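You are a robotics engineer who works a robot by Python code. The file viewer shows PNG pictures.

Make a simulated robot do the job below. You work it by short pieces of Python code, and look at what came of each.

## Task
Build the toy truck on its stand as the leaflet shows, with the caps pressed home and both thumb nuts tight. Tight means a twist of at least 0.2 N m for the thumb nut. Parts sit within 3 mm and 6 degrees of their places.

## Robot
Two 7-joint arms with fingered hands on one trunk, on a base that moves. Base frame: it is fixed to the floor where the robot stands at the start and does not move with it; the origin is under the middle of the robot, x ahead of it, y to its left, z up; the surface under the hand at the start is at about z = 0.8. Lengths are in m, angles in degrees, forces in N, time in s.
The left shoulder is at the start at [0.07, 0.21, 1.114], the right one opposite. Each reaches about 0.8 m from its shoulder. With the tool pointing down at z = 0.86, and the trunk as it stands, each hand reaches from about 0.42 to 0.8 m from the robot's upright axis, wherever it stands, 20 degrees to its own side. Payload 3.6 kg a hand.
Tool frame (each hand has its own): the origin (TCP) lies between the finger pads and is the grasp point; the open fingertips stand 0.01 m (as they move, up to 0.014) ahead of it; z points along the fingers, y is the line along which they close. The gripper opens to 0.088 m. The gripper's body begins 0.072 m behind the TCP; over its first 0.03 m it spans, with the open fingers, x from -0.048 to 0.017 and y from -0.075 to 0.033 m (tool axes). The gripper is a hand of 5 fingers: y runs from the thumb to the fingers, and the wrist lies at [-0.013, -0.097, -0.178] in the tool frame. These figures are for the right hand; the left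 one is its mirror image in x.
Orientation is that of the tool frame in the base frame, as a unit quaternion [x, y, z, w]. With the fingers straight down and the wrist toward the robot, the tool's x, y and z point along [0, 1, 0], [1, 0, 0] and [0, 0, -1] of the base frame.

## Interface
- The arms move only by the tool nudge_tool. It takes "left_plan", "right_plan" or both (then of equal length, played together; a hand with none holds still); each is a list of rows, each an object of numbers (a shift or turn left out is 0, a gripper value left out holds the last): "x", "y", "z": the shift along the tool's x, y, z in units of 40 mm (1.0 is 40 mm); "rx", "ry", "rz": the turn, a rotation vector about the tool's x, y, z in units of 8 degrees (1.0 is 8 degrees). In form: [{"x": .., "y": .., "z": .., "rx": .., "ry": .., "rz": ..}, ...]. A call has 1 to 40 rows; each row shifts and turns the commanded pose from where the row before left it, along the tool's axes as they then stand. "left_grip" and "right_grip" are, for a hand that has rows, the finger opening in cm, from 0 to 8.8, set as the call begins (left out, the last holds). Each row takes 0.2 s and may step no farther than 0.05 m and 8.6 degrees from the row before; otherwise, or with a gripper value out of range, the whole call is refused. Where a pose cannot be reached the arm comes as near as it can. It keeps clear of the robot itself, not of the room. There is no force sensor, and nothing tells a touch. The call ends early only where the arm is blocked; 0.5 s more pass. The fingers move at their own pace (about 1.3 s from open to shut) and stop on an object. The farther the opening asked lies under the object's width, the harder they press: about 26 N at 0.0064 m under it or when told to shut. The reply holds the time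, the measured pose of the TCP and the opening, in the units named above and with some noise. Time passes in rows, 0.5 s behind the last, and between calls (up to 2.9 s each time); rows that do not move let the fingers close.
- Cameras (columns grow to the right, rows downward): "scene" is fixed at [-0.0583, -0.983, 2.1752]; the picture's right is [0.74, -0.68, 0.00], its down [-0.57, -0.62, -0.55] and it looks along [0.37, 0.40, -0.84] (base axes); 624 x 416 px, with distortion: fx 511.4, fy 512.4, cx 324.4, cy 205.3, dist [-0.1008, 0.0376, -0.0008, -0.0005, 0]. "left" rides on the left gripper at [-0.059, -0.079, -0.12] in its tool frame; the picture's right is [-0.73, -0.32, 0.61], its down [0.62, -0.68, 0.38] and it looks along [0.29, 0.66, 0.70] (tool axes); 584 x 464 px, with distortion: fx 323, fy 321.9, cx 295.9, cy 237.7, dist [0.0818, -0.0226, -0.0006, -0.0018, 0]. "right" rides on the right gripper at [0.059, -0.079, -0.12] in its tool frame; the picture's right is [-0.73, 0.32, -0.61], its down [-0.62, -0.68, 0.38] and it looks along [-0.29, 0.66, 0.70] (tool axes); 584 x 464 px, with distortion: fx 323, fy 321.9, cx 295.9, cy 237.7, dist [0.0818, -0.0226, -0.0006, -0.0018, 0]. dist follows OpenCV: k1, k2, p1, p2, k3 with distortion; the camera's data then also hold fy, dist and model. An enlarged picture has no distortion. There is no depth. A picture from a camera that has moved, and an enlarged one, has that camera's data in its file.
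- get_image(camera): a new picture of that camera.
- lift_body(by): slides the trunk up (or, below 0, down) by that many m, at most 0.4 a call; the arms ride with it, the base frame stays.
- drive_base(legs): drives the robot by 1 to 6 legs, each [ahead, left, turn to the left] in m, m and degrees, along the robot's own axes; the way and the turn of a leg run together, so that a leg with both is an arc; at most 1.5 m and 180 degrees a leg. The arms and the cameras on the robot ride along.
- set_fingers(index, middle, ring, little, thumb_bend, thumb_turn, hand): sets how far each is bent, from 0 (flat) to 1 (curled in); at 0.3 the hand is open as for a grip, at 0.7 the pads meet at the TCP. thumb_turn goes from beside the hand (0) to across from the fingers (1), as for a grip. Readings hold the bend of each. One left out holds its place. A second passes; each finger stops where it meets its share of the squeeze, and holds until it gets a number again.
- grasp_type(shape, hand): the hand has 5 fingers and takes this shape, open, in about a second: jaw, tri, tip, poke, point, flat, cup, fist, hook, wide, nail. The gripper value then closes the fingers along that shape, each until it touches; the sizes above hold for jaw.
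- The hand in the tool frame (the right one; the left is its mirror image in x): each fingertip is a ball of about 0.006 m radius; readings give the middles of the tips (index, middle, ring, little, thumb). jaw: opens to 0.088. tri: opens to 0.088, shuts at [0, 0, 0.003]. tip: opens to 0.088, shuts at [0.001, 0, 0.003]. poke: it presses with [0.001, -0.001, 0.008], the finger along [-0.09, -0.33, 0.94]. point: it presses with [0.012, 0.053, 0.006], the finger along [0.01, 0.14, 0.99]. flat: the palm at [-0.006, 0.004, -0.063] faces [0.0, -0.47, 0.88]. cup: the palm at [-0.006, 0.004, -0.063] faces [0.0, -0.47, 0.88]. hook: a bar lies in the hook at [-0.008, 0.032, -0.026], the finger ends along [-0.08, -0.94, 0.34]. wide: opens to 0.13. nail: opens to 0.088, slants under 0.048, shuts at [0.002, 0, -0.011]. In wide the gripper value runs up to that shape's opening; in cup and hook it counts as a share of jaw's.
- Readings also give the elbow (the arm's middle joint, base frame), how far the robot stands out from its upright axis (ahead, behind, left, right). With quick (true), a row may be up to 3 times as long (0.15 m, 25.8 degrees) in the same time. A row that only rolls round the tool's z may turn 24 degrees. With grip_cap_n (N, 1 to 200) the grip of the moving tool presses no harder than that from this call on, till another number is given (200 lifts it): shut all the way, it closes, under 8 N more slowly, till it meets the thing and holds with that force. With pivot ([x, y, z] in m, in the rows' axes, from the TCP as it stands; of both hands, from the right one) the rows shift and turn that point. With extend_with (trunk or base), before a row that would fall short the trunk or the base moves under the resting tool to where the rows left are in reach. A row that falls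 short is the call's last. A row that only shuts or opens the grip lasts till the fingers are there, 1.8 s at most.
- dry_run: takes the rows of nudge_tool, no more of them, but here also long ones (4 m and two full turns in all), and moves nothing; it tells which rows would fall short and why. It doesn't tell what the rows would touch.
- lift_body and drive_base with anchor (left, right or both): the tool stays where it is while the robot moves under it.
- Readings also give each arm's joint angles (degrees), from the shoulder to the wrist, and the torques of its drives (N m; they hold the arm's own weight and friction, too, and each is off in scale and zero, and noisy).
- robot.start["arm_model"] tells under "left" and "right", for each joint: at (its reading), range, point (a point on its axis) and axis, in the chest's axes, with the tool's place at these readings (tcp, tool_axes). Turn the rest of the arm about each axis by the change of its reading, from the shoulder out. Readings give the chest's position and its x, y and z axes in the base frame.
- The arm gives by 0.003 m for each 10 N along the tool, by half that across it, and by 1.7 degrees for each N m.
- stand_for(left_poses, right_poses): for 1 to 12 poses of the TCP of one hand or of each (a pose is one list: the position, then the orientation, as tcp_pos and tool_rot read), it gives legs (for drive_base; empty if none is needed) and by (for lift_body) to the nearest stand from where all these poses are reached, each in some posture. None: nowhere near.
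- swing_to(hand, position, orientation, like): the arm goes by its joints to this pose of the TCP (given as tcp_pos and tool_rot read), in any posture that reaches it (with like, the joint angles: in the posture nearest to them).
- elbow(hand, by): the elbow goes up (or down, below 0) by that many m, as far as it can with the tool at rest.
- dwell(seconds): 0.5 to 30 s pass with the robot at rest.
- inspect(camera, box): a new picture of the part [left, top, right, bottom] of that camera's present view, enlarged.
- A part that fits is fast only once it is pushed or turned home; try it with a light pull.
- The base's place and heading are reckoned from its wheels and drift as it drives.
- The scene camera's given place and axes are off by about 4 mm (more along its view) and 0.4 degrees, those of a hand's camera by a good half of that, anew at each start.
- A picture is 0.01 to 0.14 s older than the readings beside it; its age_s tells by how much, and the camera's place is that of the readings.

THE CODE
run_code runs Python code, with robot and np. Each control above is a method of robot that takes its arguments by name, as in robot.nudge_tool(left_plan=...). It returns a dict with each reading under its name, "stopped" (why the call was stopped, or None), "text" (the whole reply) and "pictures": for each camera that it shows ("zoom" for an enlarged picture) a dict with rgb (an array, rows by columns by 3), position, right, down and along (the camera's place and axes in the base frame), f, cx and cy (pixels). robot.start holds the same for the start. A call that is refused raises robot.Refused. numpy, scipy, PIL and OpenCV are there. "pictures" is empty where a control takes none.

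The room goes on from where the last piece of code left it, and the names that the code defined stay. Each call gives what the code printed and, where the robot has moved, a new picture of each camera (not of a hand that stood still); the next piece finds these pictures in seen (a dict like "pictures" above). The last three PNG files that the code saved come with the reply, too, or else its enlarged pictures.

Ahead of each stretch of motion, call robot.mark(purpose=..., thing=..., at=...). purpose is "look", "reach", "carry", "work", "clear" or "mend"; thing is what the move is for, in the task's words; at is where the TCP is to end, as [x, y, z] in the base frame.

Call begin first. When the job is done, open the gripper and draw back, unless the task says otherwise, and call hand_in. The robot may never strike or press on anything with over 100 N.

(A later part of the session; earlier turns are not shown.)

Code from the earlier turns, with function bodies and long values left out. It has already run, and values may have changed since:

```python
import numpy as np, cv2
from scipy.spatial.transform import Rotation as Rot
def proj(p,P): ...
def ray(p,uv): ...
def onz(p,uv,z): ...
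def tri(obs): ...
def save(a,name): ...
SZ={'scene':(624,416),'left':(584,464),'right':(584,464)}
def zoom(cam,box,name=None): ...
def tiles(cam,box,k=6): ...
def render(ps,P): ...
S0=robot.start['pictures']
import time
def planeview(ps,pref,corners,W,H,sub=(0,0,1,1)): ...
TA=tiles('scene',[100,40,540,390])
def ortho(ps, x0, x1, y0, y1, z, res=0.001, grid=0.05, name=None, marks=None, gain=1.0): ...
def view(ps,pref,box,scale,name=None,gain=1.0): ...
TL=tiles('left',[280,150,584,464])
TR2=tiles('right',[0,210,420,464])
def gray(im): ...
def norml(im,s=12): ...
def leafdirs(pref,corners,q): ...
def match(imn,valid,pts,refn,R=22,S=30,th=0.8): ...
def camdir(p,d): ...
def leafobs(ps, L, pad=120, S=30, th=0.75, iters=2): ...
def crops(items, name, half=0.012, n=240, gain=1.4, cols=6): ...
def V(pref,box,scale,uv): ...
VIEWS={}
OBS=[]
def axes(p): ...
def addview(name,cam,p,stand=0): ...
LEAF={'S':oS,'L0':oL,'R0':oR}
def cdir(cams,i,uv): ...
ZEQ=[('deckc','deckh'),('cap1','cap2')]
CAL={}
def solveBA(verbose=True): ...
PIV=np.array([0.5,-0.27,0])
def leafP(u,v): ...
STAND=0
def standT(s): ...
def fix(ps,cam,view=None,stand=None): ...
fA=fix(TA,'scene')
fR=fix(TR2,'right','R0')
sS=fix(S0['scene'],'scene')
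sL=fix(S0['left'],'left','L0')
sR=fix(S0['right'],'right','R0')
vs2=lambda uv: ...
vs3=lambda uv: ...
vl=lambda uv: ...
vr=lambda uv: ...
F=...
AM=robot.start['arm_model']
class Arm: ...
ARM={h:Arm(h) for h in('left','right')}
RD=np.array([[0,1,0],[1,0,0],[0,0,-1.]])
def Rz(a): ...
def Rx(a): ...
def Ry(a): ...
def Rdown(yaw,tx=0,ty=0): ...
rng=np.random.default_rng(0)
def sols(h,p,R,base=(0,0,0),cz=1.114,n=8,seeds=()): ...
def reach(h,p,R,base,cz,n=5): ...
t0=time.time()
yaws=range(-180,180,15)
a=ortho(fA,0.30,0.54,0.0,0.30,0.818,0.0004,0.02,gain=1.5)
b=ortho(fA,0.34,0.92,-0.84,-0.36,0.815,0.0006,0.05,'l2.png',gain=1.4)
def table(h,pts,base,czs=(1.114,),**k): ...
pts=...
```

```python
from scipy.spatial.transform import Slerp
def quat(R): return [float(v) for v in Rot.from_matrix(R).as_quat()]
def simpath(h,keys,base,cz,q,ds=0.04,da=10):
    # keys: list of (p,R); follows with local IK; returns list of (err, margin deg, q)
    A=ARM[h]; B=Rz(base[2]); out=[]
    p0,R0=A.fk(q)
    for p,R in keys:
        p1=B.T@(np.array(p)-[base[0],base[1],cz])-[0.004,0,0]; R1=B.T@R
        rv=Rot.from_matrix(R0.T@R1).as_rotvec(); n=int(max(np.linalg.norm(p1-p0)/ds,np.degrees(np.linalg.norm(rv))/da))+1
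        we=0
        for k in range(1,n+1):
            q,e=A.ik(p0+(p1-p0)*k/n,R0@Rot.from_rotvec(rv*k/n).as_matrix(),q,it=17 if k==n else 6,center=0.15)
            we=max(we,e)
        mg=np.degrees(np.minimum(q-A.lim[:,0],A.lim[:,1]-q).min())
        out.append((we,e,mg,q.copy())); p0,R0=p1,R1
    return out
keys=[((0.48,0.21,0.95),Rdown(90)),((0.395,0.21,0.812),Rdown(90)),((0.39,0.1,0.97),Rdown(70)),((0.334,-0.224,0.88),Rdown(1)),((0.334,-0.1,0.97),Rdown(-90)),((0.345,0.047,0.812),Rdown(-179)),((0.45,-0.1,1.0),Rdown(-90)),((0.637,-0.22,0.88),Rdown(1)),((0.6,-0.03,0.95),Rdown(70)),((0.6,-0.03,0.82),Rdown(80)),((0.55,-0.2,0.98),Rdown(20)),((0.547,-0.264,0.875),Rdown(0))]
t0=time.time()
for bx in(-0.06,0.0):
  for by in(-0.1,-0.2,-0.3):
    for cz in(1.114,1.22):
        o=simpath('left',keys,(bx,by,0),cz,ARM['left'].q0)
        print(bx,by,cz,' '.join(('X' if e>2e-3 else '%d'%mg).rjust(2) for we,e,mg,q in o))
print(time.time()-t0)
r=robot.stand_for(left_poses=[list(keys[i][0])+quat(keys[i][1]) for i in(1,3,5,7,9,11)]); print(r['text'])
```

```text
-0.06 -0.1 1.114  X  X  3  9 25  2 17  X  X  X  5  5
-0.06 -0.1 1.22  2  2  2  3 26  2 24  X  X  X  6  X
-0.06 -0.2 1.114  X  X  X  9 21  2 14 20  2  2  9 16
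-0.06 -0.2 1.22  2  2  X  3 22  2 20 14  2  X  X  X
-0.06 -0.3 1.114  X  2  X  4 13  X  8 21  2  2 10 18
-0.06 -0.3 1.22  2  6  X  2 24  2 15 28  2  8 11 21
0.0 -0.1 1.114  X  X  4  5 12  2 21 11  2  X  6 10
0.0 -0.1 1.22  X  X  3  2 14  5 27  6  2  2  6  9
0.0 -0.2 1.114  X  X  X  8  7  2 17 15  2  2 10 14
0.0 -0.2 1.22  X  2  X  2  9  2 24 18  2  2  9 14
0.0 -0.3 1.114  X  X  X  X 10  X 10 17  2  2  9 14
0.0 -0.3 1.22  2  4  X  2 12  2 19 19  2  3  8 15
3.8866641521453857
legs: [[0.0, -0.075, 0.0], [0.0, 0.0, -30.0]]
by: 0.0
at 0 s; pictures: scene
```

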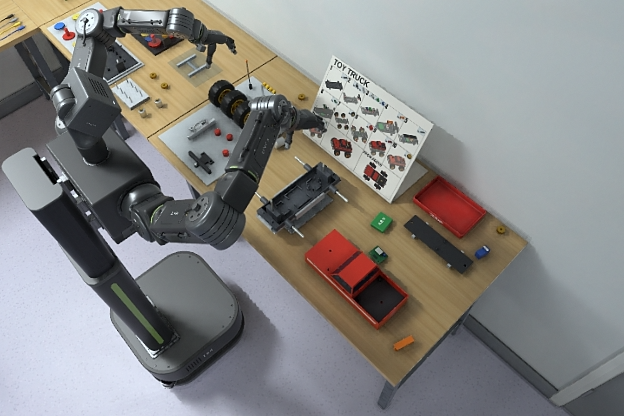

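```python
def rotv(a,th):
    a=np.asarray(a,float); th=np.asarray(th,float); K=np.array([[0,-a[2],a[1]],[a[2],0,-a[0]],[-a[1],a[0],0]])
    return np.eye(3)+np.sin(th)[...,None,None]*K+(1-np.cos(th))[...,None,None]*(K@K)
def angabout(a,u,v):
    u=u-(u@a)[...,None]*a; v=v-(v@a)[...,None]*a
    return np.arctan2(np.cross(u,v)@a,(u*v).sum(-1))
def decomp(R,a1,a2,a3):
    # R = rot(a1,t1) rot(a2,t2) rot(a3,t3); two branches
    v=R@a3; c=v@a1
    A=a1@a3-(a1@a2)*(a2@a3); B=a1@np.cross(a2,a3); C=c-(a1@a2)*(a2@a3)
    ph=np.arctan2(B,A); d=np.arccos(np.clip(C/np.hypot(A,B),-1,1)); out=[]
    for t2 in(ph+d,ph-d):
        R2=rotv(a2,t2); t1=angabout(a1,R2@a3,v); R3=np.swapaxes(rotv(a1,t1)@R2,-1,-2)@R
        t3=angabout(a3,np.broadcast_to(a2,v.shape),R3@a2); out.append(np.stack([t1,t2,t3],-1))
    return out
SW=np.radians(np.arange(-180,180,4.0))
def aik(h,p,R):
    A=ARM[h]; S=A.pt[1]; W0=A.pt[5]; Rt=R@A.R0.T; W=p+Rt@(W0-A.p0); D=np.linalg.norm(W-S)
    if not hasattr(A,'tab'):
        t=np.linspace(np.radians(0),np.radians(150),600)-A.q0[3]; w=(rotv(A.ax[3],t)@(W0-A.pt[3]))+A.pt[3]-S; dd=np.linalg.norm(w,axis=1); k=dd.argmax()
        A.tab=(dd[k:][::-1],t[k:][::-1])
    if D>A.tab[0][-1] or D<A.tab[0][0]: return None
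    t4=np.interp(D,*A.tab); R4=rotv(A.ax[3],t4); w=R4@(W0-A.pt[3])+A.pt[3]-S; w/=np.linalg.norm(w)
    e=A.pt[3]-S; e=e-w*(e@w); e/=np.linalg.norm(e); F0=np.stack([w,e,np.cross(w,e)],1)
    n=(W-S)/D; up=np.array([0,0,1.])-n*n[2]; up/=np.linalg.norm(up); F1=np.stack([n,up,np.cross(n,up)],1)
    Rs=rotv(n,SW)@F1@F0.T
    Rw=np.swapaxes(Rs@R4,-1,-2)@Rt
    Q=[]
    for a in decomp(Rs,*A.ax[:3]):
        for b in decomp(Rw,*A.ax[4:]):
            q=np.c_[a,np.full(len(SW),t4),b]+A.q0; mid=A.lim.mean(1); Q.append((q-mid+np.pi)%(2*np.pi)-np.pi+mid)
    Q=np.array(Q); M=np.degrees(np.minimum(Q-A.lim[:,0],A.lim[:,1]-Q).min(-1))
    return Q,M,S+Rs@(A.pt[3]-S)
def tochest(p,R,base,cz):
    B=Rz(base[2]); return B.T@(np.array(p)-[base[0],base[1],cz])-[0.005,0,-0.003],B.T@R
def bestm(h,p,R,base,cz):
    o=aik(h,*tochest(p,R,base,cz)); return -99 if o is None else o[1].max()
def dpath(h,keys,base,cz,q=None,ds=0.04,da=10,jump=25):
    # widest-margin continuous path; returns bottleneck margin and the joint path at keys
    seq=[];ki=[]; p0,R0=keys[0]; seq.append((p0,R0)); ki.append(0)
    for p,R in keys[1:]:
        rv=Rot.from_matrix(R0.T@R).as_rotvec(); p=np.array(p); p0=np.array(p0); n=int(max(np.linalg.norm(p-p0)/ds,np.degrees(np.linalg.norm(rv))/da))+1
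        for k in range(1,n+1): seq.append((p0+(p-p0)*k/n,R0@Rot.from_rotvec(rv*k/n).as_matrix()))
        ki.append(len(seq)-1); p0,R0=p,R
    val=None; hist=[]
    for i,(p,R) in enumerate(seq):
        o=aik(h,*tochest(p,R,base,cz))
        if o is None: return -99,np.searchsorted(ki,i)
        Q=o[0].reshape(-1,7); M=o[1].ravel(); k=M>-3; Q=Q[k]; M=M[k]
        if not len(M): return -9,np.searchsorted(ki,i)
        if val is None:
            val=M.copy(); bk=None
            if q is not None:
                dq=np.abs(Q-q).max(1); val=np.where(dq<=dq.min()+0.1,30,-50)
        else:
            dq=np.degrees(np.abs(Q[:,None]-Qp[None]).max(-1)); c=np.where(dq<jump,val[None]-1e-3*dq+1e-3*Mp[None],-60); bk=c.argmax(1); val=np.minimum(c.max(1),M)
            if val.max()<-40: return -8,np.searchsorted(ki,i)
        hist.append((Q,bk)); Qp=Q; Mp=M
    j=val.argmax(); best=val[j]; qs=[]
    for Q,bk in hist[::-1]:
        qs.append(Q[j]); j=bk[j] if bk is not None else 0
    qs=qs[::-1]
    return best,np.degrees([qs[i] for i in ki]).round()
def table(h,pts,base,czs=(1.114,),**k):
    print(h,base); print(' '*12+''.join('%4d'%y for y in range(-180,180,30)))
    for cz in czs:
        for nm,p in pts:
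            print('%-6s %.2f '%(nm,cz)+''.join(('%4d'%m if m>0 else '   .') for m in[bestm(h,p,Rdown(y,**k),base,cz) for y in range(-180,180,30)]))
table('left',pts,(-0.03,-0.25,0),(1.0,1.114,1.22,1.3))
table('right',pts,(-0.05,0.05,0),(1.114,1.22,1.3))
```

```text
left (-0.03, -0.25, 0)
            -180-150-120 -90 -60 -30   0  30  60  90 120 150
front  1.00    1  16  31  19  10   6  10  16   8   1   .   .
mid    1.00    .   .  14  32  37  30  21  14   5   .   .   .
rear   1.00    .   .   .   .  24  30  23   9   .   .   .   .
fb     1.00    .   .   .   .  22  37  37  31  21  11  12   7
rb     1.00    4   2  10  24  25  13   4   .   3   5   1   0
motor  1.00    .   .   .   6  28  36  28  16   8   .   .   .
front  1.11   12  23  31  19  10   7  10  10   6   3   2   5
mid    1.11    .   0  21  37  40  30  20  14   6   .   .   .
rear   1.11    .   .   .   .  26  32  25  12   .   .   .   .
fb     1.11    .   .   .   4  24  42  42  29  17  11  12  13
rb     1.11    7   9  14  24  29  18   9   5   8   7   6   4
motor  1.11    .   .   .   9  36  44  34  20  10   1   .   .
front  1.22   15  26  36  27  19  15   9   7   4   2   4   7
mid    1.22    .   1  24  40  43  32  19  12   6   .   .   .
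rear   1.22    .   .   .   .   .  26  22   .   .   .   .   .
fb     1.22    .   .   .   5  30  51  53  39  20  12  15  13
rb     1.22    9   9  17  32  41  30  22  17   4   1   1   3
motor  1.22    .   .   .   .  39  51  41  25  15   6   .   .
front  1.30   14  26  37  38  30  17   9   4   2   1   3   7
mid    1.30    .   .  23  40  46  37  21  12   5   .   .   .
rear   1.30    .   .   .   .   .   .   .   .   .   .   .   .
fb     1.30    .   .   .   .  25  55  67  46  28  17  19   5
rb     1.30   12  13  21  36  54  44  36  21  13   6   7   8
motor  1.30    .   .   .   .   .  44  49  32  22   .   .   .
right (-0.05, 0.05, 0)
            -180-150-120 -90 -60 -30   0  30  60  90 120 150
front  1.11    3   0   1   3   3   .   1  10  21  31  18   8
mid    1.11    .   .   1   0   6  16  30  39  33  15   .   .
rear   1.11    .   .   .   .  14  26  37  35   .   .   .   .
fb     1.11    .   .   .   .   .   .   8  20  26  23  12   .
rb     1.11    7   .   .   .   2   7  15  22  25  35  34  21
motor  1.11    .   .   .   .   7  18  30  42  40   .   .   .
front  1.22    4   0   .   .   2   8  11  18  29  29  16   7
mid    1.22    .   2   2   5  10  20  39  49  40  21   1   .
rear   1.22    .   .   .   .  21  34  45  21   .   .   .   .
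fb     1.22    .   .   .   .   .   .   9  19  22  18   .   .
rb     1.22    8   0   .   .   0   5  10  21  37  44  35  22
motor  1.22    .   .   .   .   .  23  36  43  34   .   .   .
front  1.30    7   5   2   2   5  13  22  29  39  36  21  12
mid    1.30    .   .   6   9  15  25  45  56  44  21   .   .
rear   1.30    .   .   .   .   .  25  23   .   .   .   .   .
fb     1.30    .   .   .   .   .   .   5  14  16   5   .   .
rb     1.30    4   .   .   .   1   6  14  25  44  43  34  20
motor  1.30    .   .   .   .   .  16  31  31   .   .   .   .
at 0 s; pictures: none, as the robot has not moved
```

```python
fbA=[((0.395,0.21,0.812),Rdown(90)),((0.39,0.2,0.93),Rdown(90)),((0.334,-0.224,0.95),Rdown(1)),((0.334,-0.224,0.877),Rdown(1))]
fbB=[((0.395,0.21,0.812),Rdown(-90)),((0.39,0.2,0.93),Rdown(-90)),((0.334,-0.224,0.95),Rdown(-179)),((0.334,-0.224,0.877),Rdown(-179))]
rbA=[((0.345,0.047,0.812),Rdown(-179)),((0.345,0.047,0.93),Rdown(-179)),((0.48,-0.08,0.98),Rdown(-80)),((0.637,-0.22,0.95),Rdown(1)),((0.637,-0.22,0.877),Rdown(1))]
mA=[((0.6,-0.03,0.82),Rdown(80)),((0.6,-0.03,0.95),Rdown(80)),((0.547,-0.264,0.95),Rdown(0)),((0.547,-0.264,0.875),Rdown(0))]
for bx in(-0.05,0.0):
  for by in(-0.15,-0.25,-0.33):
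    for cz in(1.114,1.2):
        print(bx,by,cz,[round(float(dpath('left',k,(bx,by,0),cz)[0])) for k in(fbA,fbB,rbA,mA)],round(float(dpath('right',mA,(bx,by,0),cz)[0])))
for k in(fbA,fbB,rbA,mA): print(dpath('left',k,(-0.03,-0.25,0),1.18))
```

```text
-0.05 -0.15 1.114 [-8, 0, -2, -9] -99
-0.05 -0.15 1.2 [-2, 8, -99, -99] -99
-0.05 -0.25 1.114 [-8, -2, -8, 0] -99
-0.05 -0.25 1.2 [-8, 7, -2, 3] -99
-0.05 -0.33 1.114 [-2, -9, -9, 2] -99
-0.05 -0.33 1.2 [-8, -99, -8, 5] -99
0.0 -0.15 1.114 [-8, 4, 3, -2] 19
0.0 -0.15 1.2 [-8, 14, 7, 2] -99
0.0 -0.25 1.114 [-9, -8, -8, 1] -99
0.0 -0.25 1.2 [-9, 4, -1, 4] -99
0.0 -0.33 1.114 [-99, -8, -8, 1] -99
0.0 -0.33 1.2 [-9, -2, -8, 5] -99
(-8, np.int64(2))
(np.float64(3.804798423629919), array([[  90.,   68., -133.,   64.,  -28.,   67.,   58.],
       [ 114.,   78., -133.,   79.,  -43.,   77.,   77.],
       [ 115.,    9., -130.,   98.,  -28.,   71.,   55.],
       [ 106.,    6., -134.,   94.,  -33.,   66.,   53.]]))
(np.float64(-2.3726332887881467), array([[  99.,   45., -140.,   95.,  121.,  -75., -148.],
       [ 122.,   47., -148.,  104.,  130.,  -84., -147.],
       [ 104.,   53., -113.,   98.,  125.,  -50.,  -51.],
       [  99.,   11., -117.,   68.,   72.,  -53.,   71.],
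       [  91.,    9., -119.,   63.,   65.,  -48.,   75.]]))
(np.float64(2.176995871252457), array([[  90.,    8., -139.,   51.,  -90.,   73.,  -52.],
       [ 110.,    9., -145.,   64.,  -78.,   77.,  -55.],
       [ 108.,    9., -123.,   91., -113.,   56.,  -86.],
       [  99.,    7., -127.,   86., -122.,   53.,  -80.]]))
at 0 s; pictures: none, as the robot has not moved
```

```python
fbR=[((0.48,0.21,0.812),Rdown(90)),((0.46,0.2,0.93),Rdown(90)),((0.336,-0.31,0.95),Rdown(1)),((0.336,-0.31,0.877),Rdown(1))]
fbR2=[((0.395,0.21,0.812),Rdown(90)),((0.39,0.2,0.93),Rdown(90)),((0.334,-0.224,0.95),Rdown(1)),((0.334,-0.224,0.877),Rdown(1))]
rbR=[((0.345,0.133,0.812),Rdown(179)),((0.345,0.133,0.93),Rdown(179)),((0.48,-0.08,0.98),Rdown(90)),((0.637,-0.306,0.95),Rdown(1)),((0.637,-0.306,0.877),Rdown(1))]
rbR2=[((0.345,0.047,0.812),Rdown(179)),((0.345,0.047,0.93),Rdown(179)),((0.48,-0.08,0.98),Rdown(90)),((0.637,-0.22,0.95),Rdown(1)),((0.637,-0.22,0.877),Rdown(1))]
for b in[(0,0,0),(-0.04,0,0),(0,0.06,0),(0,0.12,0)]:
    for cz in(1.05,1.114,1.2,1.28):
        print(b,cz,[round(float(dpath('right',k,b,cz)[0])) for k in(fbR,fbR2,rbR,rbR2,mA)])
for k in(fbR,rbR,rbR2,mA): print(dpath('right',k,(0,0,0),1.2))
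```

```text
(0, 0, 0) 1.05 [-9, -9, -8, 0, 21]
(0, 0, 0) 1.114 [-9, -9, 3, 6, 25]
(0, 0, 0) 1.2 [-9, -9, 6, 13, 29]
(0, 0, 0) 1.28 [-99, -9, 2, 16, 18]
(-0.04, 0, 0) 1.05 [-2, -9, -9, -9, 15]
(-0.04, 0, 0) 1.114 [-1, -9, -9, 2, 21]
(-0.04, 0, 0) 1.2 [0, -9, 1, 8, -99]
(-0.04, 0, 0) 1.28 [-99, 3, -99, 10, -99]
(0, 0.06, 0) 1.05 [-1, -9, -1, 1, 20]
(0, 0.06, 0) 1.114 [-9, -99, 5, 8, 25]
(0, 0.06, 0) 1.2 [-1, -9, 12, 15, 31]
(0, 0.06, 0) 1.28 [7, 0, 13, 17, 27]
(0, 0.12, 0) 1.05 [5, -9, 1, 1, 17]
(0, 0.12, 0) 1.114 [3, -9, 7, 8, 22]
(0, 0.12, 0) 1.2 [5, -9, 14, 14, 28]
(0, 0.12, 0) 1.28 [12, 4, 17, 16, 26]
(-9, np.int64(2))
(np.float64(6.1418602698808344), array([[  80.,  -17., -122.,   57.,  135.,  -74., -119.],
       [ 100.,  -15., -121.,   71.,  150.,  -74., -116.],
       [  99.,   43., -110.,  102.,  121.,  -47.,  -47.],
       [  94.,   52., -109.,   83.,   70.,  -44.,   42.],
       [  86.,   49., -111.,   78.,   64.,  -36.,   47.]]))
(np.float64(13.38252228001584), array([[  89.,   -5., -131.,   78.,  141.,  -64., -122.],
       [ 106.,   -2., -126.,   90.,  150.,  -68., -119.],
       [  99.,   43., -110.,  102.,  121.,  -47.,  -47.],
       [  94.,   44., -109.,   87.,   62.,  -49.,   57.],
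       [  84.,   41., -108.,   82.,   54.,  -44.,   61.]]))
(np.float64(29.251590525082626), array([[  75.,   15., -104.,   50.,  126.,  -44.,  -64.],
       [  93.,   21., -110.,   66.,  131.,  -47.,  -53.],
       [ 100.,   61., -115.,  110.,   54.,  -52.,   65.],
       [  90.,   58., -117.,  105.,   42.,  -45.,   73.]]))
at 0 s; pictures: none, as the robot has not moved
```

```python
ST=dict(robot.start); CMD={}
def upd(r):
    for k,v in r.items():
        if k not in('pictures',): ST[k]=v
    if r.get('stopped'): print('STOPPED:',r['stopped'])
    return r
def meas(h):
    Rs,ts=standT(STAND)
    return Rs@np.array(ST[h+'_tcp_pos'])+ts,Rs@Rot.from_quat(ST[h+'_tool_rot']).as_matrix()
def rawmeas(h): return np.array(ST[h+'_tcp_pos']),Rot.from_quat(ST[h+'_tool_rot']).as_matrix()
def cam(c): return robot.get_image(camera=c)['pictures'][c]
def shot(c,pts,k=6,pad=6,raw=False):
    p=cam(c); pf=fix(p,c); pts=np.array(pts,float).reshape(-1,3); W,H=SZ[c]
    ok=((pts-pf['position'])@pf['along'])>0.25*np.linalg.norm(pts-pf['position'],axis=1)
    if not ok.any(): return None
    uv=proj(pf,pts[ok]); lo=np.maximum(uv.min(0)-pad,0); hi=np.minimum(uv.max(0)+pad,[W,H])
    if (hi-lo).min()<4: return None
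    T=tiles(c,[lo[0],lo[1],hi[0],hi[1]],k)
    return T if raw else fix(T,c)
def box3(c,hx,hy=None,hz=None):
    hy=hx if hy is None else hy; hz=hx if hz is None else hz
    return np.array([[c[0]+a*hx,c[1]+b*hy,c[2]+d*hz] for a in(-1,1) for b in(-1,1) for d in(-1,1)])
def leafview(name,c,k=4,S=45):
    pts=np.array([leafP(u,v) for u in np.linspace(0,1400,12) for v in np.linspace(80,1000,9)])
    p=cam(c); pf=fix(p,c); W,H=SZ[c]; ok=((pts-pf['position'])@pf['along'])>0.5*np.linalg.norm(pts-pf['position'],axis=1)
    uv=proj(pf,pts[ok]); inn=(uv[:,0]>-15)&(uv[:,0]<W+15)&(uv[:,1]>-15)&(uv[:,1]<H+15)
    addview(name,c,p,STAND)
    if inn.sum()<4: print(name,'no leaflet'); return
    T=shot(c,pts[ok][inn],k,10)
    A=np.c_[np.ones(len(pts)),[(u,v) for u in np.linspace(0,1400,12) for v in np.linspace(80,1000,9)]]
    o=leafobs(T,np.linalg.lstsq(A,pts,rcond=None)[0],S=S)
    if o is None or len(o[0])<10: print(name,'no match'); return
    LEAF[name]=o; print(name,len(o[0]),'leaflet points')
robot.mark(purpose='reach',thing='front bumper',at=[0.477,0.21,0.812])
r=upd(robot.lift_body(by=0.16))
print(r['right_tcp_pos'],r['right_tool_rot'],r['left_tcp_pos'],r['chest position'],r['robot x, y, heading'])
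leafview('R1','right'); leafview('L1','left')
r=upd(robot.drive_base(legs=[[0,0.12,0]])); STAND=1
print(r['text'])
leafview('R2','right'); leafview('L2','left')
solveBA()
```

```text
[0.489, -0.2911, 1.3169] [0.707, 0.707, 0.0, -0.001] [0.5426, 0.1599, 1.2623] [0.0024, -0.0002, 1.2748] [-0.0009, -0.001, -0.1]
R1 271 leaflet points
L1 74 leaflet points
t: 4.2
left_tcp_pos: [0.5429, 0.2804, 1.2628]
left_tool_rot: [0.707, 0.707, -0.001, 0.0]
left_grip_width: 0.088
left_shape: jaw
left_bend: [0.3, 0.3, 0.3, 0.3, 0.3, 0.97]
left_fingertips: [[-0.0057, 0.0485, 0.0018], [0.0094, 0.0499, 0.0027], [0.0226, 0.0498, -0.0001], [0.0359, 0.0478, -0.0162], [0.0005, -0.0502, 0.0014]]
left_joint angles: [117.8, 45.3, -94.5, 104.7, 80.8, -81.1, 60.4]
left_joint torques: [15.74, -2.42, 4.84, -1.52, -0.38, 0.34, -0.08]
left_elbow: [0.2806, 0.5262, 1.3817]
right_tcp_pos: [0.4884, -0.1691, 1.3175]
right_tool_rot: [0.707, 0.707, -0.001, 0.0]
right_grip_width: 0.0874
right_shape: jaw
right_bend: [0.3, 0.3, 0.3, 0.3, 0.3, 0.97]
right_fingertips: [[0.0047, 0.0497, 0.0016], [-0.0086, 0.0492, 0.0036], [-0.0239, 0.0498, -0.0002], [-0.0362, 0.0475, -0.016], [0.0005, -0.0495, 0.0015]]
right_joint angles: [-10.3, 129.0, 29.6, 107.8, 109.5, -60.6, 37.8]
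right_joint torques: [8.68, 3.68, 3.44, -3.8, -0.23, 0.41, 0.09]
right_elbow: [0.1324, -0.3195, 1.4694]
trunk travel left (down, up): [-0.81, 0.13]
robot x, y, heading: [-0.003, 0.1188, 0.0]
stands out: [0.608, 0.267, 0.476, 0.516]
chest position: [0.0022, 0.1211, 1.2733]
chest axes: [[1.0, -0.0004, -0.0024], [0.0004, 1.0, -0.0017], [0.0024, 0.0017, 1.0]]
R2 247 leaflet points
L2 no match
cost 25.0597858366239
m scene [-1.69  0.85  2.89 -0.11 -0.22  0.29] [2.31 2.22 4.05 0.09 0.09 0.12]
m left [ 0.01  0.1  -1.49 -0.02 -0.11 -0.08] [1.22 1.23 2.   0.12 0.11 0.11]
m right [ 0.32 -0.4   2.01 -0.08  0.07 -0.12] [1.19 1.15 1.81 0.11 0.1  0.1 ]
v L0 [-0.07  0.33  0.29 -0.03 -0.03  0.04] 
v R0 [ 0.16 -0.02 -0.09  0.02  0.01 -0.03] 
v R1 [ 0.01 -0.12  0.04 -0.    0.02  0.03] 
v L1 [ 0.07 -0.32 -0.35  0.03  0.02 -0.05] 
v R2 [-0.12  0.07  0.14 -0.03 -0.02 -0.01] 
v L2 [ 0.  0. -0.  0. -0.  0.] 
s 1 [1.62 2.22 0.14] [0.96 0.99 0.08]
{('S', 'leaf'): np.float64(0.04), ('L0', 'leaf'): np.float64(0.04), ('R0', 'leaf'): np.float64(0.03), ('R1', 'leaf'): np.float64(0.03), ('L1', 'leaf'): np.float64(0.09), ('R2', 'leaf'): np.float64(0.04)}
at 4 s; pictures: scene, right, left, 148_zoom.png, 151_zoom.png, 152_zoom.png
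```

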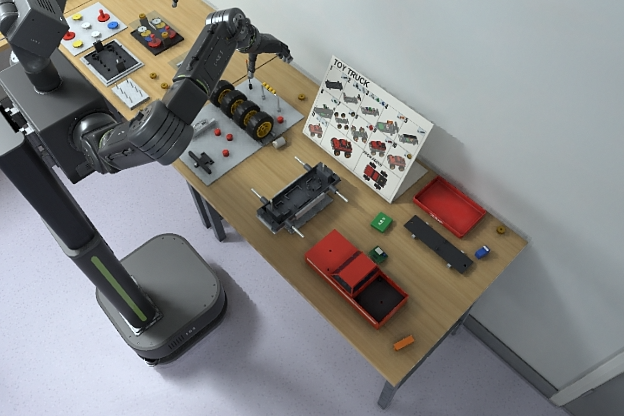

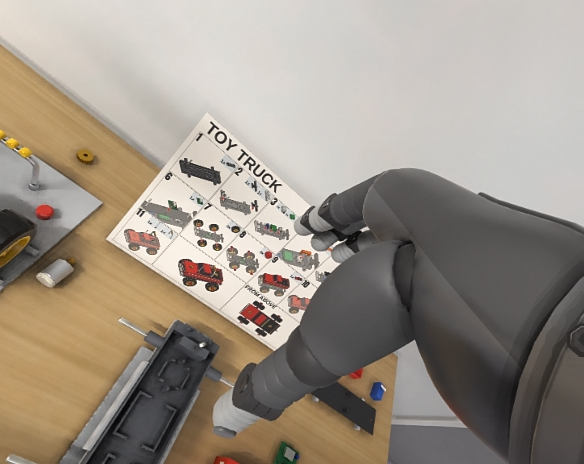

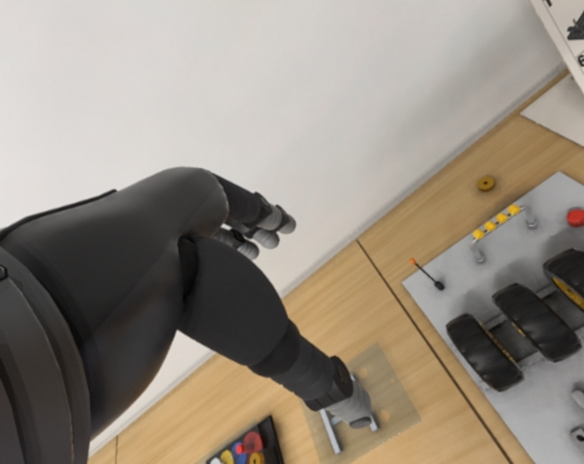

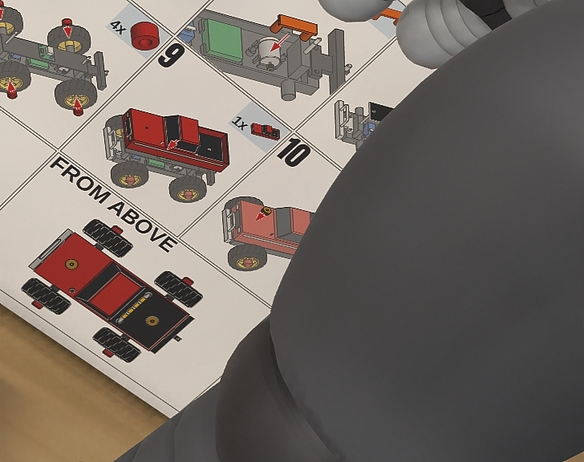

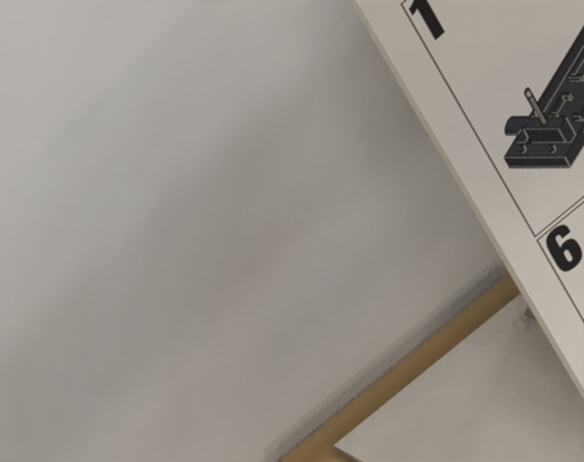

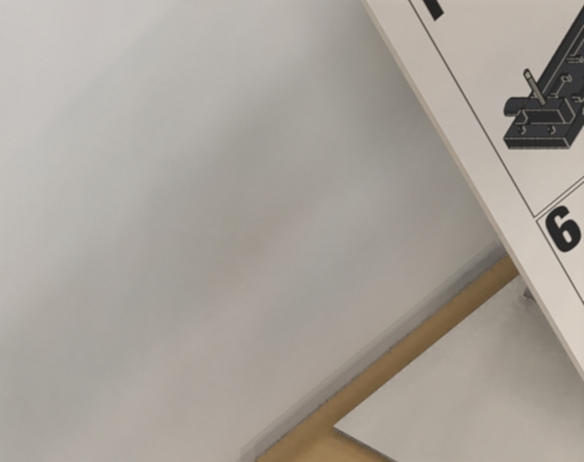

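```python
def blank(): save(np.zeros((8,8,3),np.uint8),'l1.png')
TB=tiles('scene',[150,55,350,245]); fB=fix(TB,'scene'); fA=fix(TA,'scene'); sS=fix(S0['scene'],'scene')
a=ortho(fB,0.30,0.84,-0.10,0.33,0.815,0.0006,0.05,'l1.png',gain=1.4)
for h in('left','right'): CMD[h]=rawmeas(h)
def cur(h):
    Rs,ts=standT(STAND); return Rs@CMD[h][0]+ts,Rs@CMD[h][1]
def toraw(p,R):
    Rs,ts=standT(STAND); return Rs.T@(np.asarray(p,float)-ts),Rs.T@R
def path(h,wps,start=None,win=2.0,w=8.0):
    p0,R0=CMD[h] if start is None else start
    P=[p0];Q=[Rot.from_matrix(R0).as_quat()]; sub=10
    for wp in wps:
        p,R=wp[0],wp[1]; v=wp[2] if len(wp)>2 else 0.04
        if R is None: R=standT(STAND)[0]@R0
        p,R=toraw(p,R); rv=Rot.from_matrix(R0.T@R).as_rotvec()
        n=max(1,int(np.ceil(sub*max(np.linalg.norm(p-p0)/v,np.degrees(np.linalg.norm(rv))/(wp[3] if len(wp)>3 else w)))))
        for k in range(1,n+1):
            q=Rot.from_matrix(R0@Rot.from_rotvec(rv*k/n).as_matrix()).as_quat()
            P.append(p0+(p-p0)*k/n); Q.append(q if q@Q[-1]>0 else -q)
        p0,R0=p,R
    X=np.c_[np.array(P),np.array(Q)]; m=max(1,int(win*sub))
    X=np.vstack([np.repeat(X[:1],m-1,0),X,np.repeat(X[-1:],m-1,0)])
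    C=np.vstack([np.zeros(7),np.cumsum(X,0)]); X=(C[m:]-C[:-m])/m
    N=int(np.ceil((len(X)-1)/sub)); ti=np.linspace(0,len(X)-1,N+1)
    X=np.stack([np.interp(ti,np.arange(len(X)),X[:,j]) for j in range(7)],1)
    return [(x[:3],Rot.from_quat(x[3:]).as_matrix()) for x in X]
def torows(seq):
    rows=[]
    for (p0,R0),(p1,R1) in zip(seq[:-1],seq[1:]):
        d=R0.T@(p1-p0)/0.04; rv=np.degrees(Rot.from_matrix(R0.T@R1).as_rotvec())/8
        rows.append({k:round(float(x),5) for k,x in zip(('x','y','z','rx','ry','rz'),np.r_[d,rv])})
    return rows
def dry(h,wps,**k):
    seq=path(h,wps,**k)
    if len(seq)>41: seq=[seq[i] for i in np.linspace(0,len(seq)-1,41).round().astype(int)]
    r=robot.dry_run(**{h+'_plan':torows(seq)}); print('dry',len(seq)-1,'rows:',r['text'][:700]); return r
def report(h):
    p,R=rawmeas(h); e=np.degrees(Rot.from_matrix(R@CMD[h][1].T).as_rotvec())
    print(h,'t',ST['t'],'at',meas(h)[0],'err mm',np.round((p-CMD[h][0])*1e3,1),'deg',np.round(e,2),'grip',ST[h+'_grip_width'],'q',ST[h+'_joint angles'],'cz',ST['chest position'][2])
def go(h,wps,grip=None,cap=None,quiet=False,extra={},**k):
    seq=path(h,wps,**k); rows=torows(seq); n=len(rows); nc=-(-n//40); per=-(-n//nc); i=0
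    while i<n:
        a={h+'_plan':rows[i:i+per],**extra}
        if grip is not None and i==0: a[h+'_grip']=grip*100
        if cap is not None and i==0: a['grip_cap_n']=cap
        r=upd(robot.nudge_tool(**a)); i+=per
        CMD[h]=seq[min(i,n)]
        if r['stopped']:
            report(h); CMD[h]=rawmeas(h); print(r['text'][:300]); raise RuntimeError('stopped')
    if not quiet: report(h)
    return r
def setgrip(h,w,cap=None,n=1):
    a={h+'_plan':[{'x':0}]*n,h+'_grip':w*100}
    if cap is not None: a['grip_cap_n']=cap
    r=upd(robot.nudge_tool(**a)); report(h); print('  tips',ST[h+'_fingertips'],'bend',ST[h+'_bend']); return r
def swing(h,p,R,like=None):
    pp,RR=toraw(p,R); a=dict(hand=h,position=[float(v) for v in pp],orientation=quat(RR))
    if like is not None: a['like']=[float(v) for v in like]
    r=upd(robot.swing_to(**a)); CMD[h]=(pp,RR); report(h); return r
def basenow():
    b=ST['robot x, y, heading']; Rs,ts=standT(STAND); p=Rs@np.array([b[0],b[1],0])+ts
    return (p[0],p[1],b[2]),ST['chest position'][2]
r=dry('right',[((0.47,0.19,0.93),Rdown(90)),((0.477,0.21,0.812),Rdown(90)),((0.46,0.2,0.93),Rdown(90)),((0.336,-0.31,0.95),Rdown(1)),((0.336,-0.31,0.877),Rdown(1))])
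print(dpath('right',[((0.47,0.19,0.93),Rdown(90))]+fbR,*basenow()))
```

```text
dry 37 rows: right hand would fall short: row 11, 12, 13, 14, 15, 16, 17, 25, 26, 27, 28, 29, 30, 31 (row 11: joint 1, 2 at its end (1 is at the shoulder); short by 0.021 m and 3.0 degrees; another posture of the arm reaches the last pose; with extend_with the robot looks for a place from which the rows are in reach)
right fingertips at the last pose, as now bent (base frame): [[0.382, -0.308, 0.875], [0.383, -0.322, 0.874], [0.383, -0.336, 0.877], [0.382, -0.349, 0.893], [0.283, -0.314, 0.876]]
(np.float64(11.734510225546842), array([[  78.,   18., -104.,   85.,   99.,  -38.,  -31.],
       [  56.,    7.,  -90.,   60.,   91.,  -42.,  -49.],
       [  76.,   17., -101.,   87.,   93.,  -40.,  -27.],
       [ -41.,   43.,   38.,  126.,   54.,  -63.,    1.],
       [ -38.,   38.,   28.,  117.,   49.,  -54.,   -4.]]))
at 4 s; pictures: scene, l1.png
```

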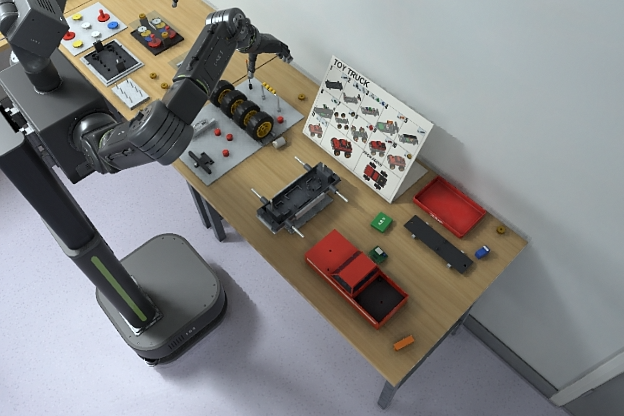

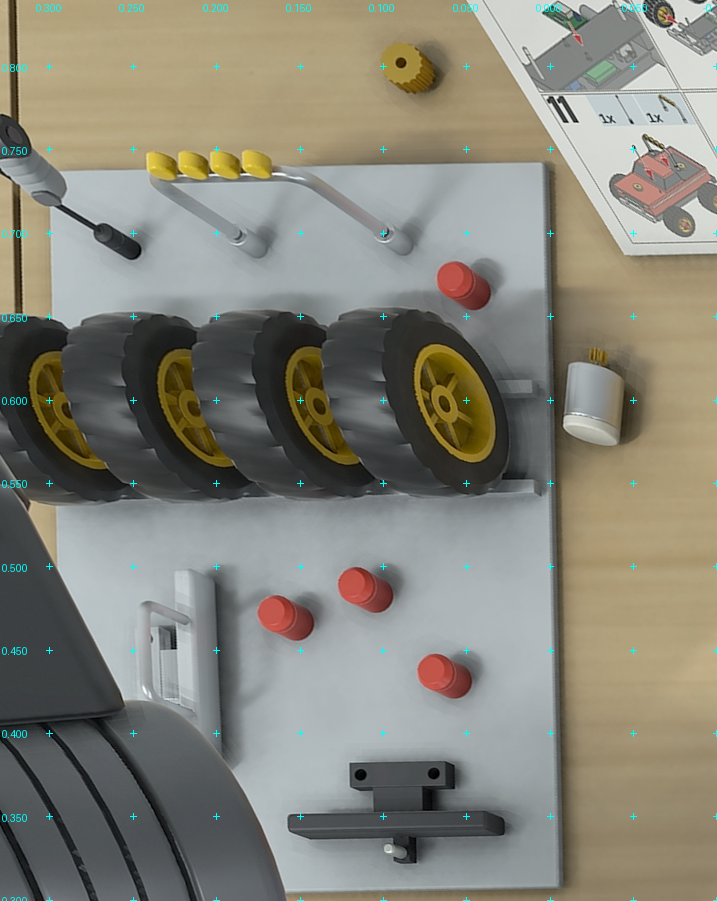

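```python
def qnow(h): return np.radians(ST[h+'_joint angles'])
def fkw(h,q,base=None,cz=None):
    if base is None: base,cz=basenow()
    p,R,P,A=ARM[h].fk(q,True); B=Rz(base[2]); o=np.array([base[0],base[1],cz])
    f=lambda v:B@(v+[0.005,0,-0.003])+o
    return f(p),B@R,f(P[3]),f(P[5])
def posts(h,p,R,base=None,cz=None,mn=3,step=4):
    if base is None: base,cz=basenow()
    o=aik(h,*tochest(p,R,base,cz))
    if o is None: print('out of reach'); return
    Q,M,E=o
    for b in range(4):
        for i in range(0,len(SW),step):
            if M[b,i]>mn: print(b,'sw %4d'%np.degrees(SW[i]),'m %2d'%M[b,i],np.degrees(Q[b,i]).round(),'elbow',np.round(Rz(base[2])@E[i]+[base[0],base[1],cz],2))
def simswing(h,q1,q0=None,n=8):
    q0=qnow(h) if q0 is None else q0
    for s in np.linspace(0,1,n+1):
        p,R,E,W=fkw(h,q0+(np.radians(q1)-q0)*s); print(np.round(p,3),'z',np.round(R[:,2],2),'elbow',np.round(E,2))
posts('right',(0.47,0.19,0.95),Rdown(90),step=3)
posts('right',(0.336,-0.31,0.877),Rdown(1),step=3)
simswing('right',[80,20,-106,88,99,-39,-29])
```

```text
2 sw   48 m 11 [ 102.    7. -135.   87.  -27.   18.  120.] elbow [ 0.37 -0.11  1.32]
2 sw   59 m 21 [  96.   12. -125.   87.  -52.   24.  138.] elbow [ 0.37 -0.13  1.29]
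2 sw   72 m 25 [  88.   16. -114.   87.  -69.   31.  147.] elbow [ 0.37 -0.15  1.25]
2 sw   84 m 21 [  80.   18. -103.   87.  -81.   39.  150.] elbow [ 0.36 -0.16  1.22]
2 sw   96 m 20 [ 72.  19. -92.  87. -90.  48. 152.] elbow [ 0.35 -0.17  1.18]
2 sw  108 m 21 [ 63.  19. -80.  87. -98.  56. 151.] elbow [ 0.34 -0.16  1.14]
2 sw  119 m 16 [  55.   17.  -68.   87. -105.   65.  149.] elbow [ 0.32 -0.15  1.11]
2 sw  132 m  8 [  48.   13.  -58.   87. -113.   73.  146.] elbow [ 0.3  -0.14  1.08]
3 sw   48 m 10 [ 102.    7. -135.   87.  153.  -18.  -60.] elbow [ 0.37 -0.11  1.32]
3 sw   59 m 21 [  96.   12. -125.   87.  128.  -24.  -42.] elbow [ 0.37 -0.13  1.29]
3 sw   72 m 32 [  88.   16. -114.   87.  111.  -31.  -33.] elbow [ 0.37 -0.15  1.25]
3 sw   84 m 41 [  80.   18. -103.   87.   99.  -39.  -29.] elbow [ 0.36 -0.16  1.22]
3 sw   96 m 33 [ 72.  19. -92.  87.  90. -48. -28.] elbow [ 0.35 -0.17  1.18]
3 sw  108 m 24 [ 63.  19. -80.  87.  82. -56. -29.] elbow [ 0.34 -0.16  1.14]
3 sw  119 m 16 [ 55.  17. -68.  87.  75. -65. -31.] elbow [ 0.32 -0.15  1.11]
3 sw  132 m  8 [ 48.  13. -58.  87.  67. -73. -34.] elbow [ 0.3  -0.14  1.08]
0 sw    0 m  7 [-59. 130. -25. 117. 132.  42.  -9.] elbow [ 0.24 -0.33  1.35]
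0 sw   12 m 14 [-51. 121. -24. 117. 136.  34. -21.] elbow [ 0.2  -0.36  1.35]
0 sw   24 m 20 [-42. 112. -26. 117. 143.  27. -37.] elbow [ 0.15 -0.38  1.33]
0 sw   36 m  6 [-25. 103. -36. 117. 157.  22. -59.] elbow [ 0.11 -0.39  1.31]
0 sw   59 m  4 [  89.  100. -135.  117. -159.   22. -117.] elbow [ 0.03 -0.4   1.25]
1 sw   12 m 13 [-51. 121. -24. 117. -44. -34. 159.] elbow [ 0.2  -0.36  1.35]
1 sw   24 m 24 [-42. 112. -26. 117. -37. -27. 143.] elbow [ 0.15 -0.38  1.33]
1 sw   36 m 26 [-25. 103. -36. 117. -23. -22. 121.] elbow [ 0.11 -0.39  1.31]
1 sw   48 m 26 [ 22.  97. -76. 117.  -1. -20.  92.] elbow [ 0.07 -0.4   1.29]
1 sw   59 m 12 [  89.  100. -135.  117.   21.  -22.   63.] elbow [ 0.03 -0.4   1.25]
2 sw  -48 m  5 [ 97.  15. 141. 117. 137.  72.  25.] elbow [ 0.36 -0.19  1.29]
2 sw   84 m 10 [ -56.   62.   25.  117. -136.   33. -156.] elbow [-0.03 -0.37  1.18]
2 sw   96 m  3 [ -48.   53.   25.  117. -132.   41. -168.] elbow [-0.05 -0.34  1.14]
2 sw  132 m  7 [ -30.   27.   33.  117. -134.   64.  165.] elbow [-0.05 -0.24  1.03]
2 sw  144 m  9 [ -23.   19.   37.  117. -136.   72.  157.] elbow [-0.03 -0.2   1.  ]
3 sw  -48 m  5 [  97.   15.  141.  117.  -43.  -72. -155.] elbow [ 0.36 -0.19  1.29]
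3 sw   84 m 10 [-56.  62.  25. 117.  44. -33.  24.] elbow [-0.03 -0.37  1.18]
3 sw   96 m 17 [-48.  53.  25. 117.  48. -41.  12.] elbow [-0.05 -0.34  1.14]
3 sw  108 m 24 [-42.  44.  26. 117.  49. -49.   2.] elbow [-0.06 -0.31  1.1 ]
3 sw  119 m 24 [-36.  35.  29. 117.  48. -57.  -7.] elbow [-0.05 -0.28  1.06]
3 sw  132 m 16 [-30.  27.  33. 117.  46. -64. -15.] elbow [-0.05 -0.24  1.03]
3 sw  144 m  9 [-23.  19.  37. 117.  44. -72. -23.] elbow [-0.03 -0.2   1.  ]
[ 0.486 -0.17   1.316] z [ 0.  0. -1.] elbow [ 0.13 -0.32  1.47]
[ 0.479 -0.264  1.278] z [ 0.03  0.14 -0.99] elbow [ 0.1  -0.36  1.41]
[ 0.477 -0.304  1.204] z [ 0.03  0.29 -0.96] elbow [ 0.09 -0.39  1.34]
[ 0.488 -0.281  1.119] z [-0.02  0.42 -0.91] elbow [ 0.1  -0.4   1.26]
[ 0.507 -0.203  1.047] z [-0.1   0.49 -0.87] elbow [ 0.15 -0.38  1.2 ]
[ 0.518 -0.092  1.   ] z [-0.19  0.47 -0.86] elbow [ 0.2  -0.35  1.17]
[0.51  0.025 0.973] z [-0.24  0.36 -0.9 ] elbow [ 0.27 -0.3   1.16]
[0.485 0.118 0.953] z [-0.2   0.18 -0.96] elbow [ 0.32 -0.24  1.17]
[0.463 0.169 0.929] z [-0.02 -0.04 -1.  ] elbow [ 0.36 -0.17  1.21]
at 4 s; pictures: none, as the robot has not moved
```

```python
r=upd(robot.grasp_type(shape='tri',hand='right')); print(r['right_fingertips'],r['right_bend'])
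r=swing('right',(0.47,0.195,0.95),Rdown(90),like=[80,18,-103,87,99,-39,-29])
v1=shot('right',box3((0.44,0.215,0.815),0.07,0.04,0.02),k=5); p1=cam('right')
addview('R3','right',p1,STAND)
a=ortho(v1,0.36,0.52,0.16,0.28,0.817,0.0002,0.02,gain=1.0); b=ortho(fA,0.36,0.52,0.16,0.28,0.817,0.0002,0.02,gain=1.0)
save(np.hstack([a,b]),'l1.png')
```

```text
[[0.0073, 0.0487, 0.0016], [-0.0063, 0.0503, 0.0037], [-0.0219, -0.006, -0.0431], [-0.0313, -0.008, -0.0469], [0.0005, -0.0495, 0.0015]] [0.31, 0.3, 0.93, 0.92, 0.3, 0.97]
right t 9.0 at [0.4708 0.1956 0.9493] err mm [ 0.8  0.6 -0.7] deg [-0.23  0.23 -0.09] grip 0.0863 q [78.1, 18.4, -100.1, 87.4, 95.6, -41.8, -27.6] cz 1.2727
at 9 s; pictures: scene, right, l1.png
```

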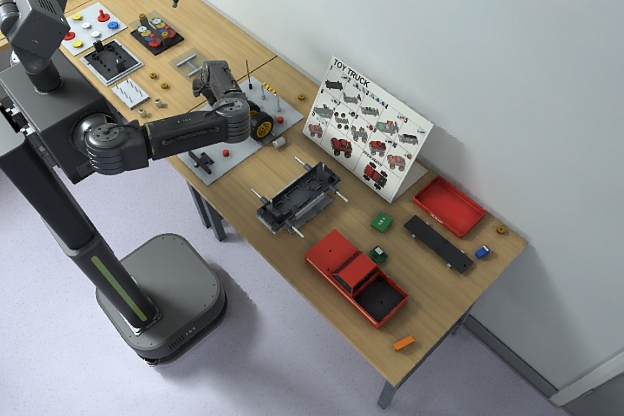

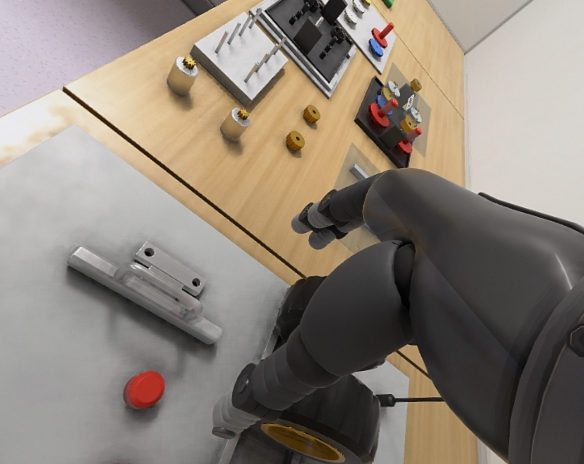

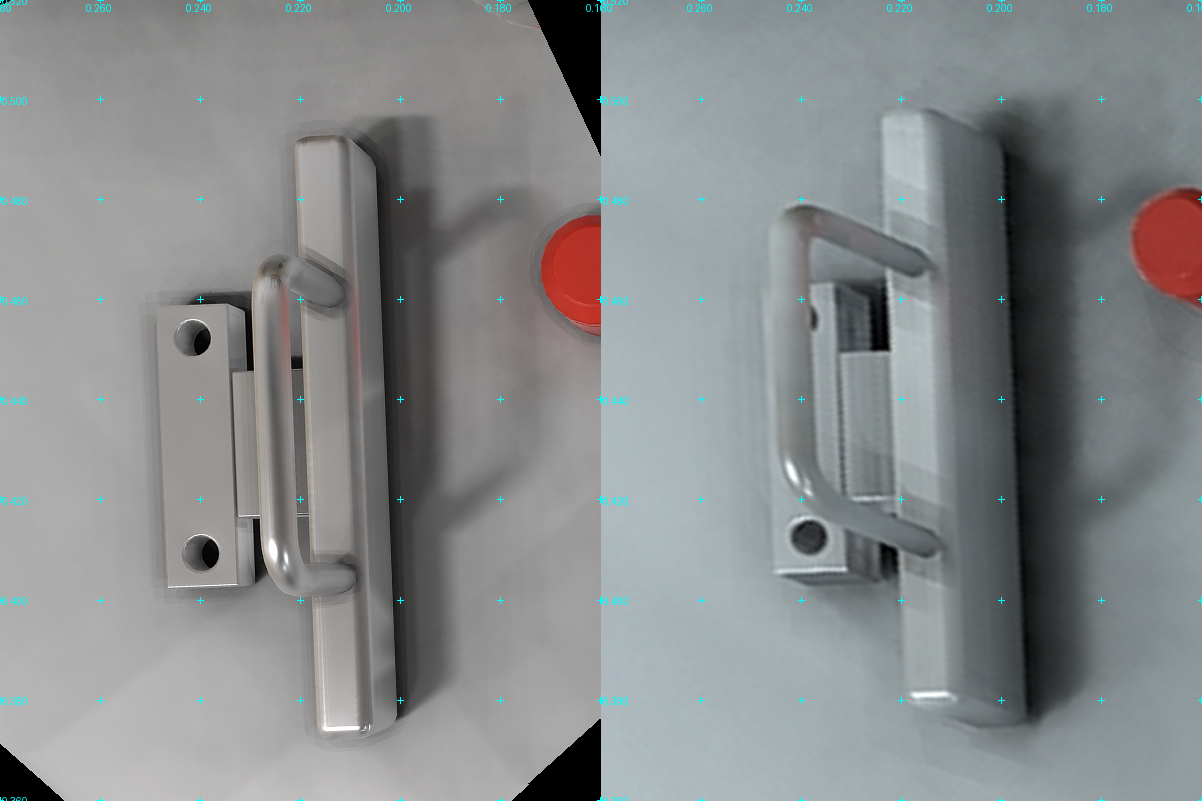

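```python
pf=fix(p1,'right')
G={'fbh':onz(pf,(150,251),0.812),'cap1':onz(pf,(147,390),0.824),'matc2':onz(pf,(75,124),0.803),'onut1':onz(pf,(296,137),0.812),'onut2':onz(pf,(312,111),0.812),'fbleg':onz(pf,(124,274),0.817)}
items=[]
for k,P in G.items():
    items.append((k+' R3',shot('right',box3(P,0.012),6),P))
for k,P in G.items(): items.append((k+' S',fA,P))
CC=crops(items,'l1.png',0.014,240,gain=1.0)
```

```text
at 9 s; pictures: l1.png
```

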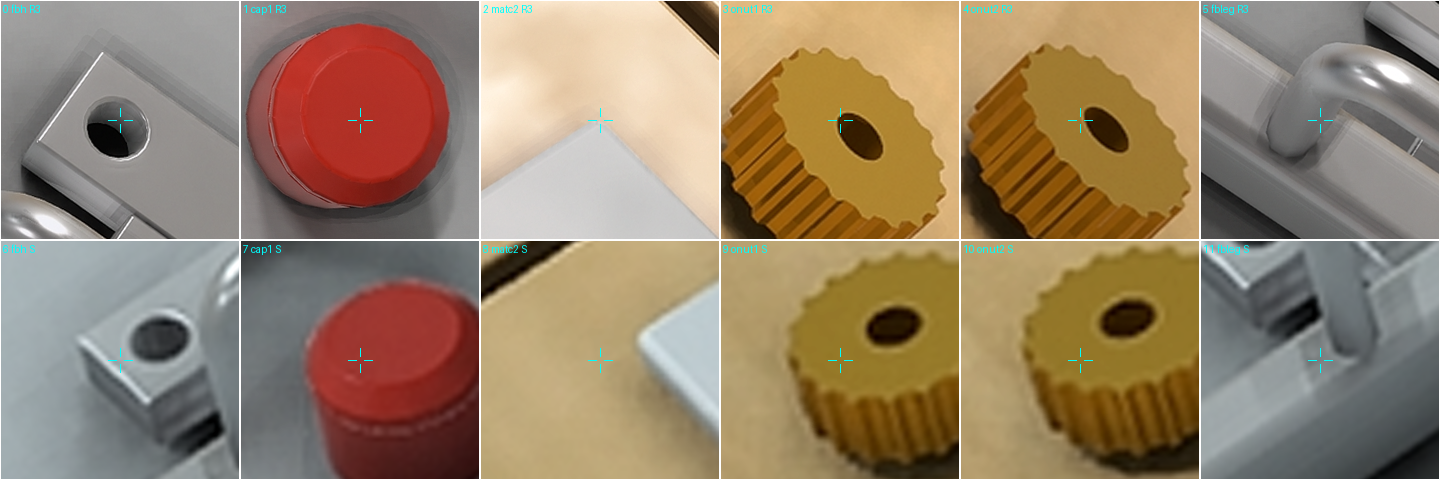

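```python
def addobs(cams,lst):
    for i,v,name,uv in lst:
        OBS[:]=[o for o in OBS if not(o[0]==v and o[1]==name)]
        OBS.append((v,name,cdir(cams,i,uv)))
addobs(CC,[(0,'R3','fbh',(117,128)),(6,'S','fbh',(161,339)),(1,'R3','cap1',(367,113)),(2,'R3','matc2',(598,120)),(8,'S','matc2',(637,337)),
(3,'R3','onut1',(860,136)),(9,'S','onut1',(894,326)),(4,'R3','onut2',(1107,130)),(10,'S','onut2',(1128,318))])
ZEQ+=[('onut1','onut2'),('onut1','nut'),('matc','matc2')]
solveBA(2)
def refix():
    global fA,fB,sS
    fA=fix(TA,'scene'); fB=fix(TB,'scene'); sS=fix(S0['scene'],'scene')
refix()
```

```text
cost 34.459195555926875
m scene [-2.08  0.36 -4.26 -0.25 -0.21  0.33] [2.18 2.04 2.85 0.07 0.07 0.1 ]
m left [ 0.53  0.97 -2.6  -0.12 -0.06 -0.08] [1.05 1.04 1.58 0.1  0.1  0.1 ]
m right [ 1.02  0.82  0.75 -0.19  0.02 -0.18] [1.   0.86 1.29 0.1  0.07 0.09]
v L0 [ 0.19  0.52  0.37 -0.05 -0.03  0.04] 
v R0 [-0.08  0.2   0.23  0.    0.01 -0.03] 
v R1 [ 0.07 -0.28  0.11 -0.    0.03  0.03] 
v L1 [-0.11 -0.36 -0.48  0.04  0.02 -0.05] 
v R2 [-0.21  0.17 -0.07 -0.04 -0.03  0.01] 
v L2 [-0. -0.  0. -0. -0. -0.] 
v R3 [ 0.38  0.04 -0.24  0.02 -0.   -0.03] 
s 1 [2.31 2.58 0.17] [0.9  0.88 0.07]
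p batc [ 0.5044 -0.2335  0.8605] [1.  0.9 2.1]
p bh1 [ 0.5232 -0.5434  0.8083] [1.2 1.2 2.2]
p cap1 [0.4676 0.1589 0.8231] [1.  1.1 2. ]
p cap2 [0.4843 0.1109 0.823 ] [1.  1.1 2. ]
p deckc [ 0.6685 -0.7786  0.8132] [1.6 1.8 2.3]
p deckh [ 0.6969 -0.7671  0.8131] [1.6 1.7 2.3]
p fbh [0.4111 0.2409 0.8124] [1.1 1.4 2.2]
p matc [0.7408 0.3085 0.8039] [1.5 1.5 2. ]
p matc2 [0.3029 0.3004 0.8039] [1.2 1.5 2. ]
p nut [0.8015 0.0889 0.8128] [1.5 1.3 2.2]
p onut1 [0.4584 0.4993 0.8128] [1.5 2.2 2.2]
p onut2 [0.457  0.5795 0.8128] [1.7 2.4 2.2]
p rstud [ 0.5877 -0.2642  0.9225] [1.1 0.9 2. ]
p srvc [ 0.4275 -0.2439  0.8621] [0.9 0.9 2.1]
{('S', 'cap2'): np.float64(0.39), ('S', 'leaf'): np.float64(0.04), ('L0', 'leaf'): np.float64(0.04), ('R0', 'leaf'): np.float64(0.02), ('R1', 'leaf'): np.float64(0.04), ('L1', 'leaf'): np.float64(0.09), ('R2', 'leaf'): np.float64(0.04)}
at 9 s; pictures: none, as the robot has not moved
```

```python
def fix(ps,cam,view=None,stand=None):
    if isinstance(ps,dict): return fix([ps],cam,view,stand)[0]
    p=ps[0]; raw=p.get('raw') or dict(position=p['position'],right=p['right'],down=p['down'],along=p['along'],stand=STAND)
    R0=axes(raw); m=CAL['m',cam].copy()
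    if view is not None and cam!='scene': m=m+CAL['v',view]; stand=VIEWS[view]['stand']
    if stand is None: stand=raw['stand']
    R=R0@Rot.from_rotvec(m[3:]).as_matrix(); t=raw['position']+R0@m[:3]
    if cam!='scene':
        Rs,tt=standT(stand); R=Rs@R; t=Rs@t+tt
    return [dict(q,position=t,right=R[:,0],down=R[:,1],along=R[:,2],raw=raw) for q in ps]
def rawp(p): return dict(p,**{k:v for k,v in p['raw'].items() if k!='stand'})
v1=fix(shot('right',box3((0.44,0.215,0.815),0.07,0.04,0.02),k=5),'right','R3')
def duo(sets,x0,x1,y0,y1,z,res,grid=0.02,name='l1.png',gain=1.0,marks=None,vert=False):
    ims=[ortho(s,x0,x1,y0,y1,z,res,grid,gain=gain,marks=marks) for s in sets]
    save((np.vstack if vert else np.hstack)(ims),name)
duo([v1,fA],0.365,0.505,0.19,0.26,0.818,0.0002,0.01)
```

```text
at 9 s; pictures: l1.png
```

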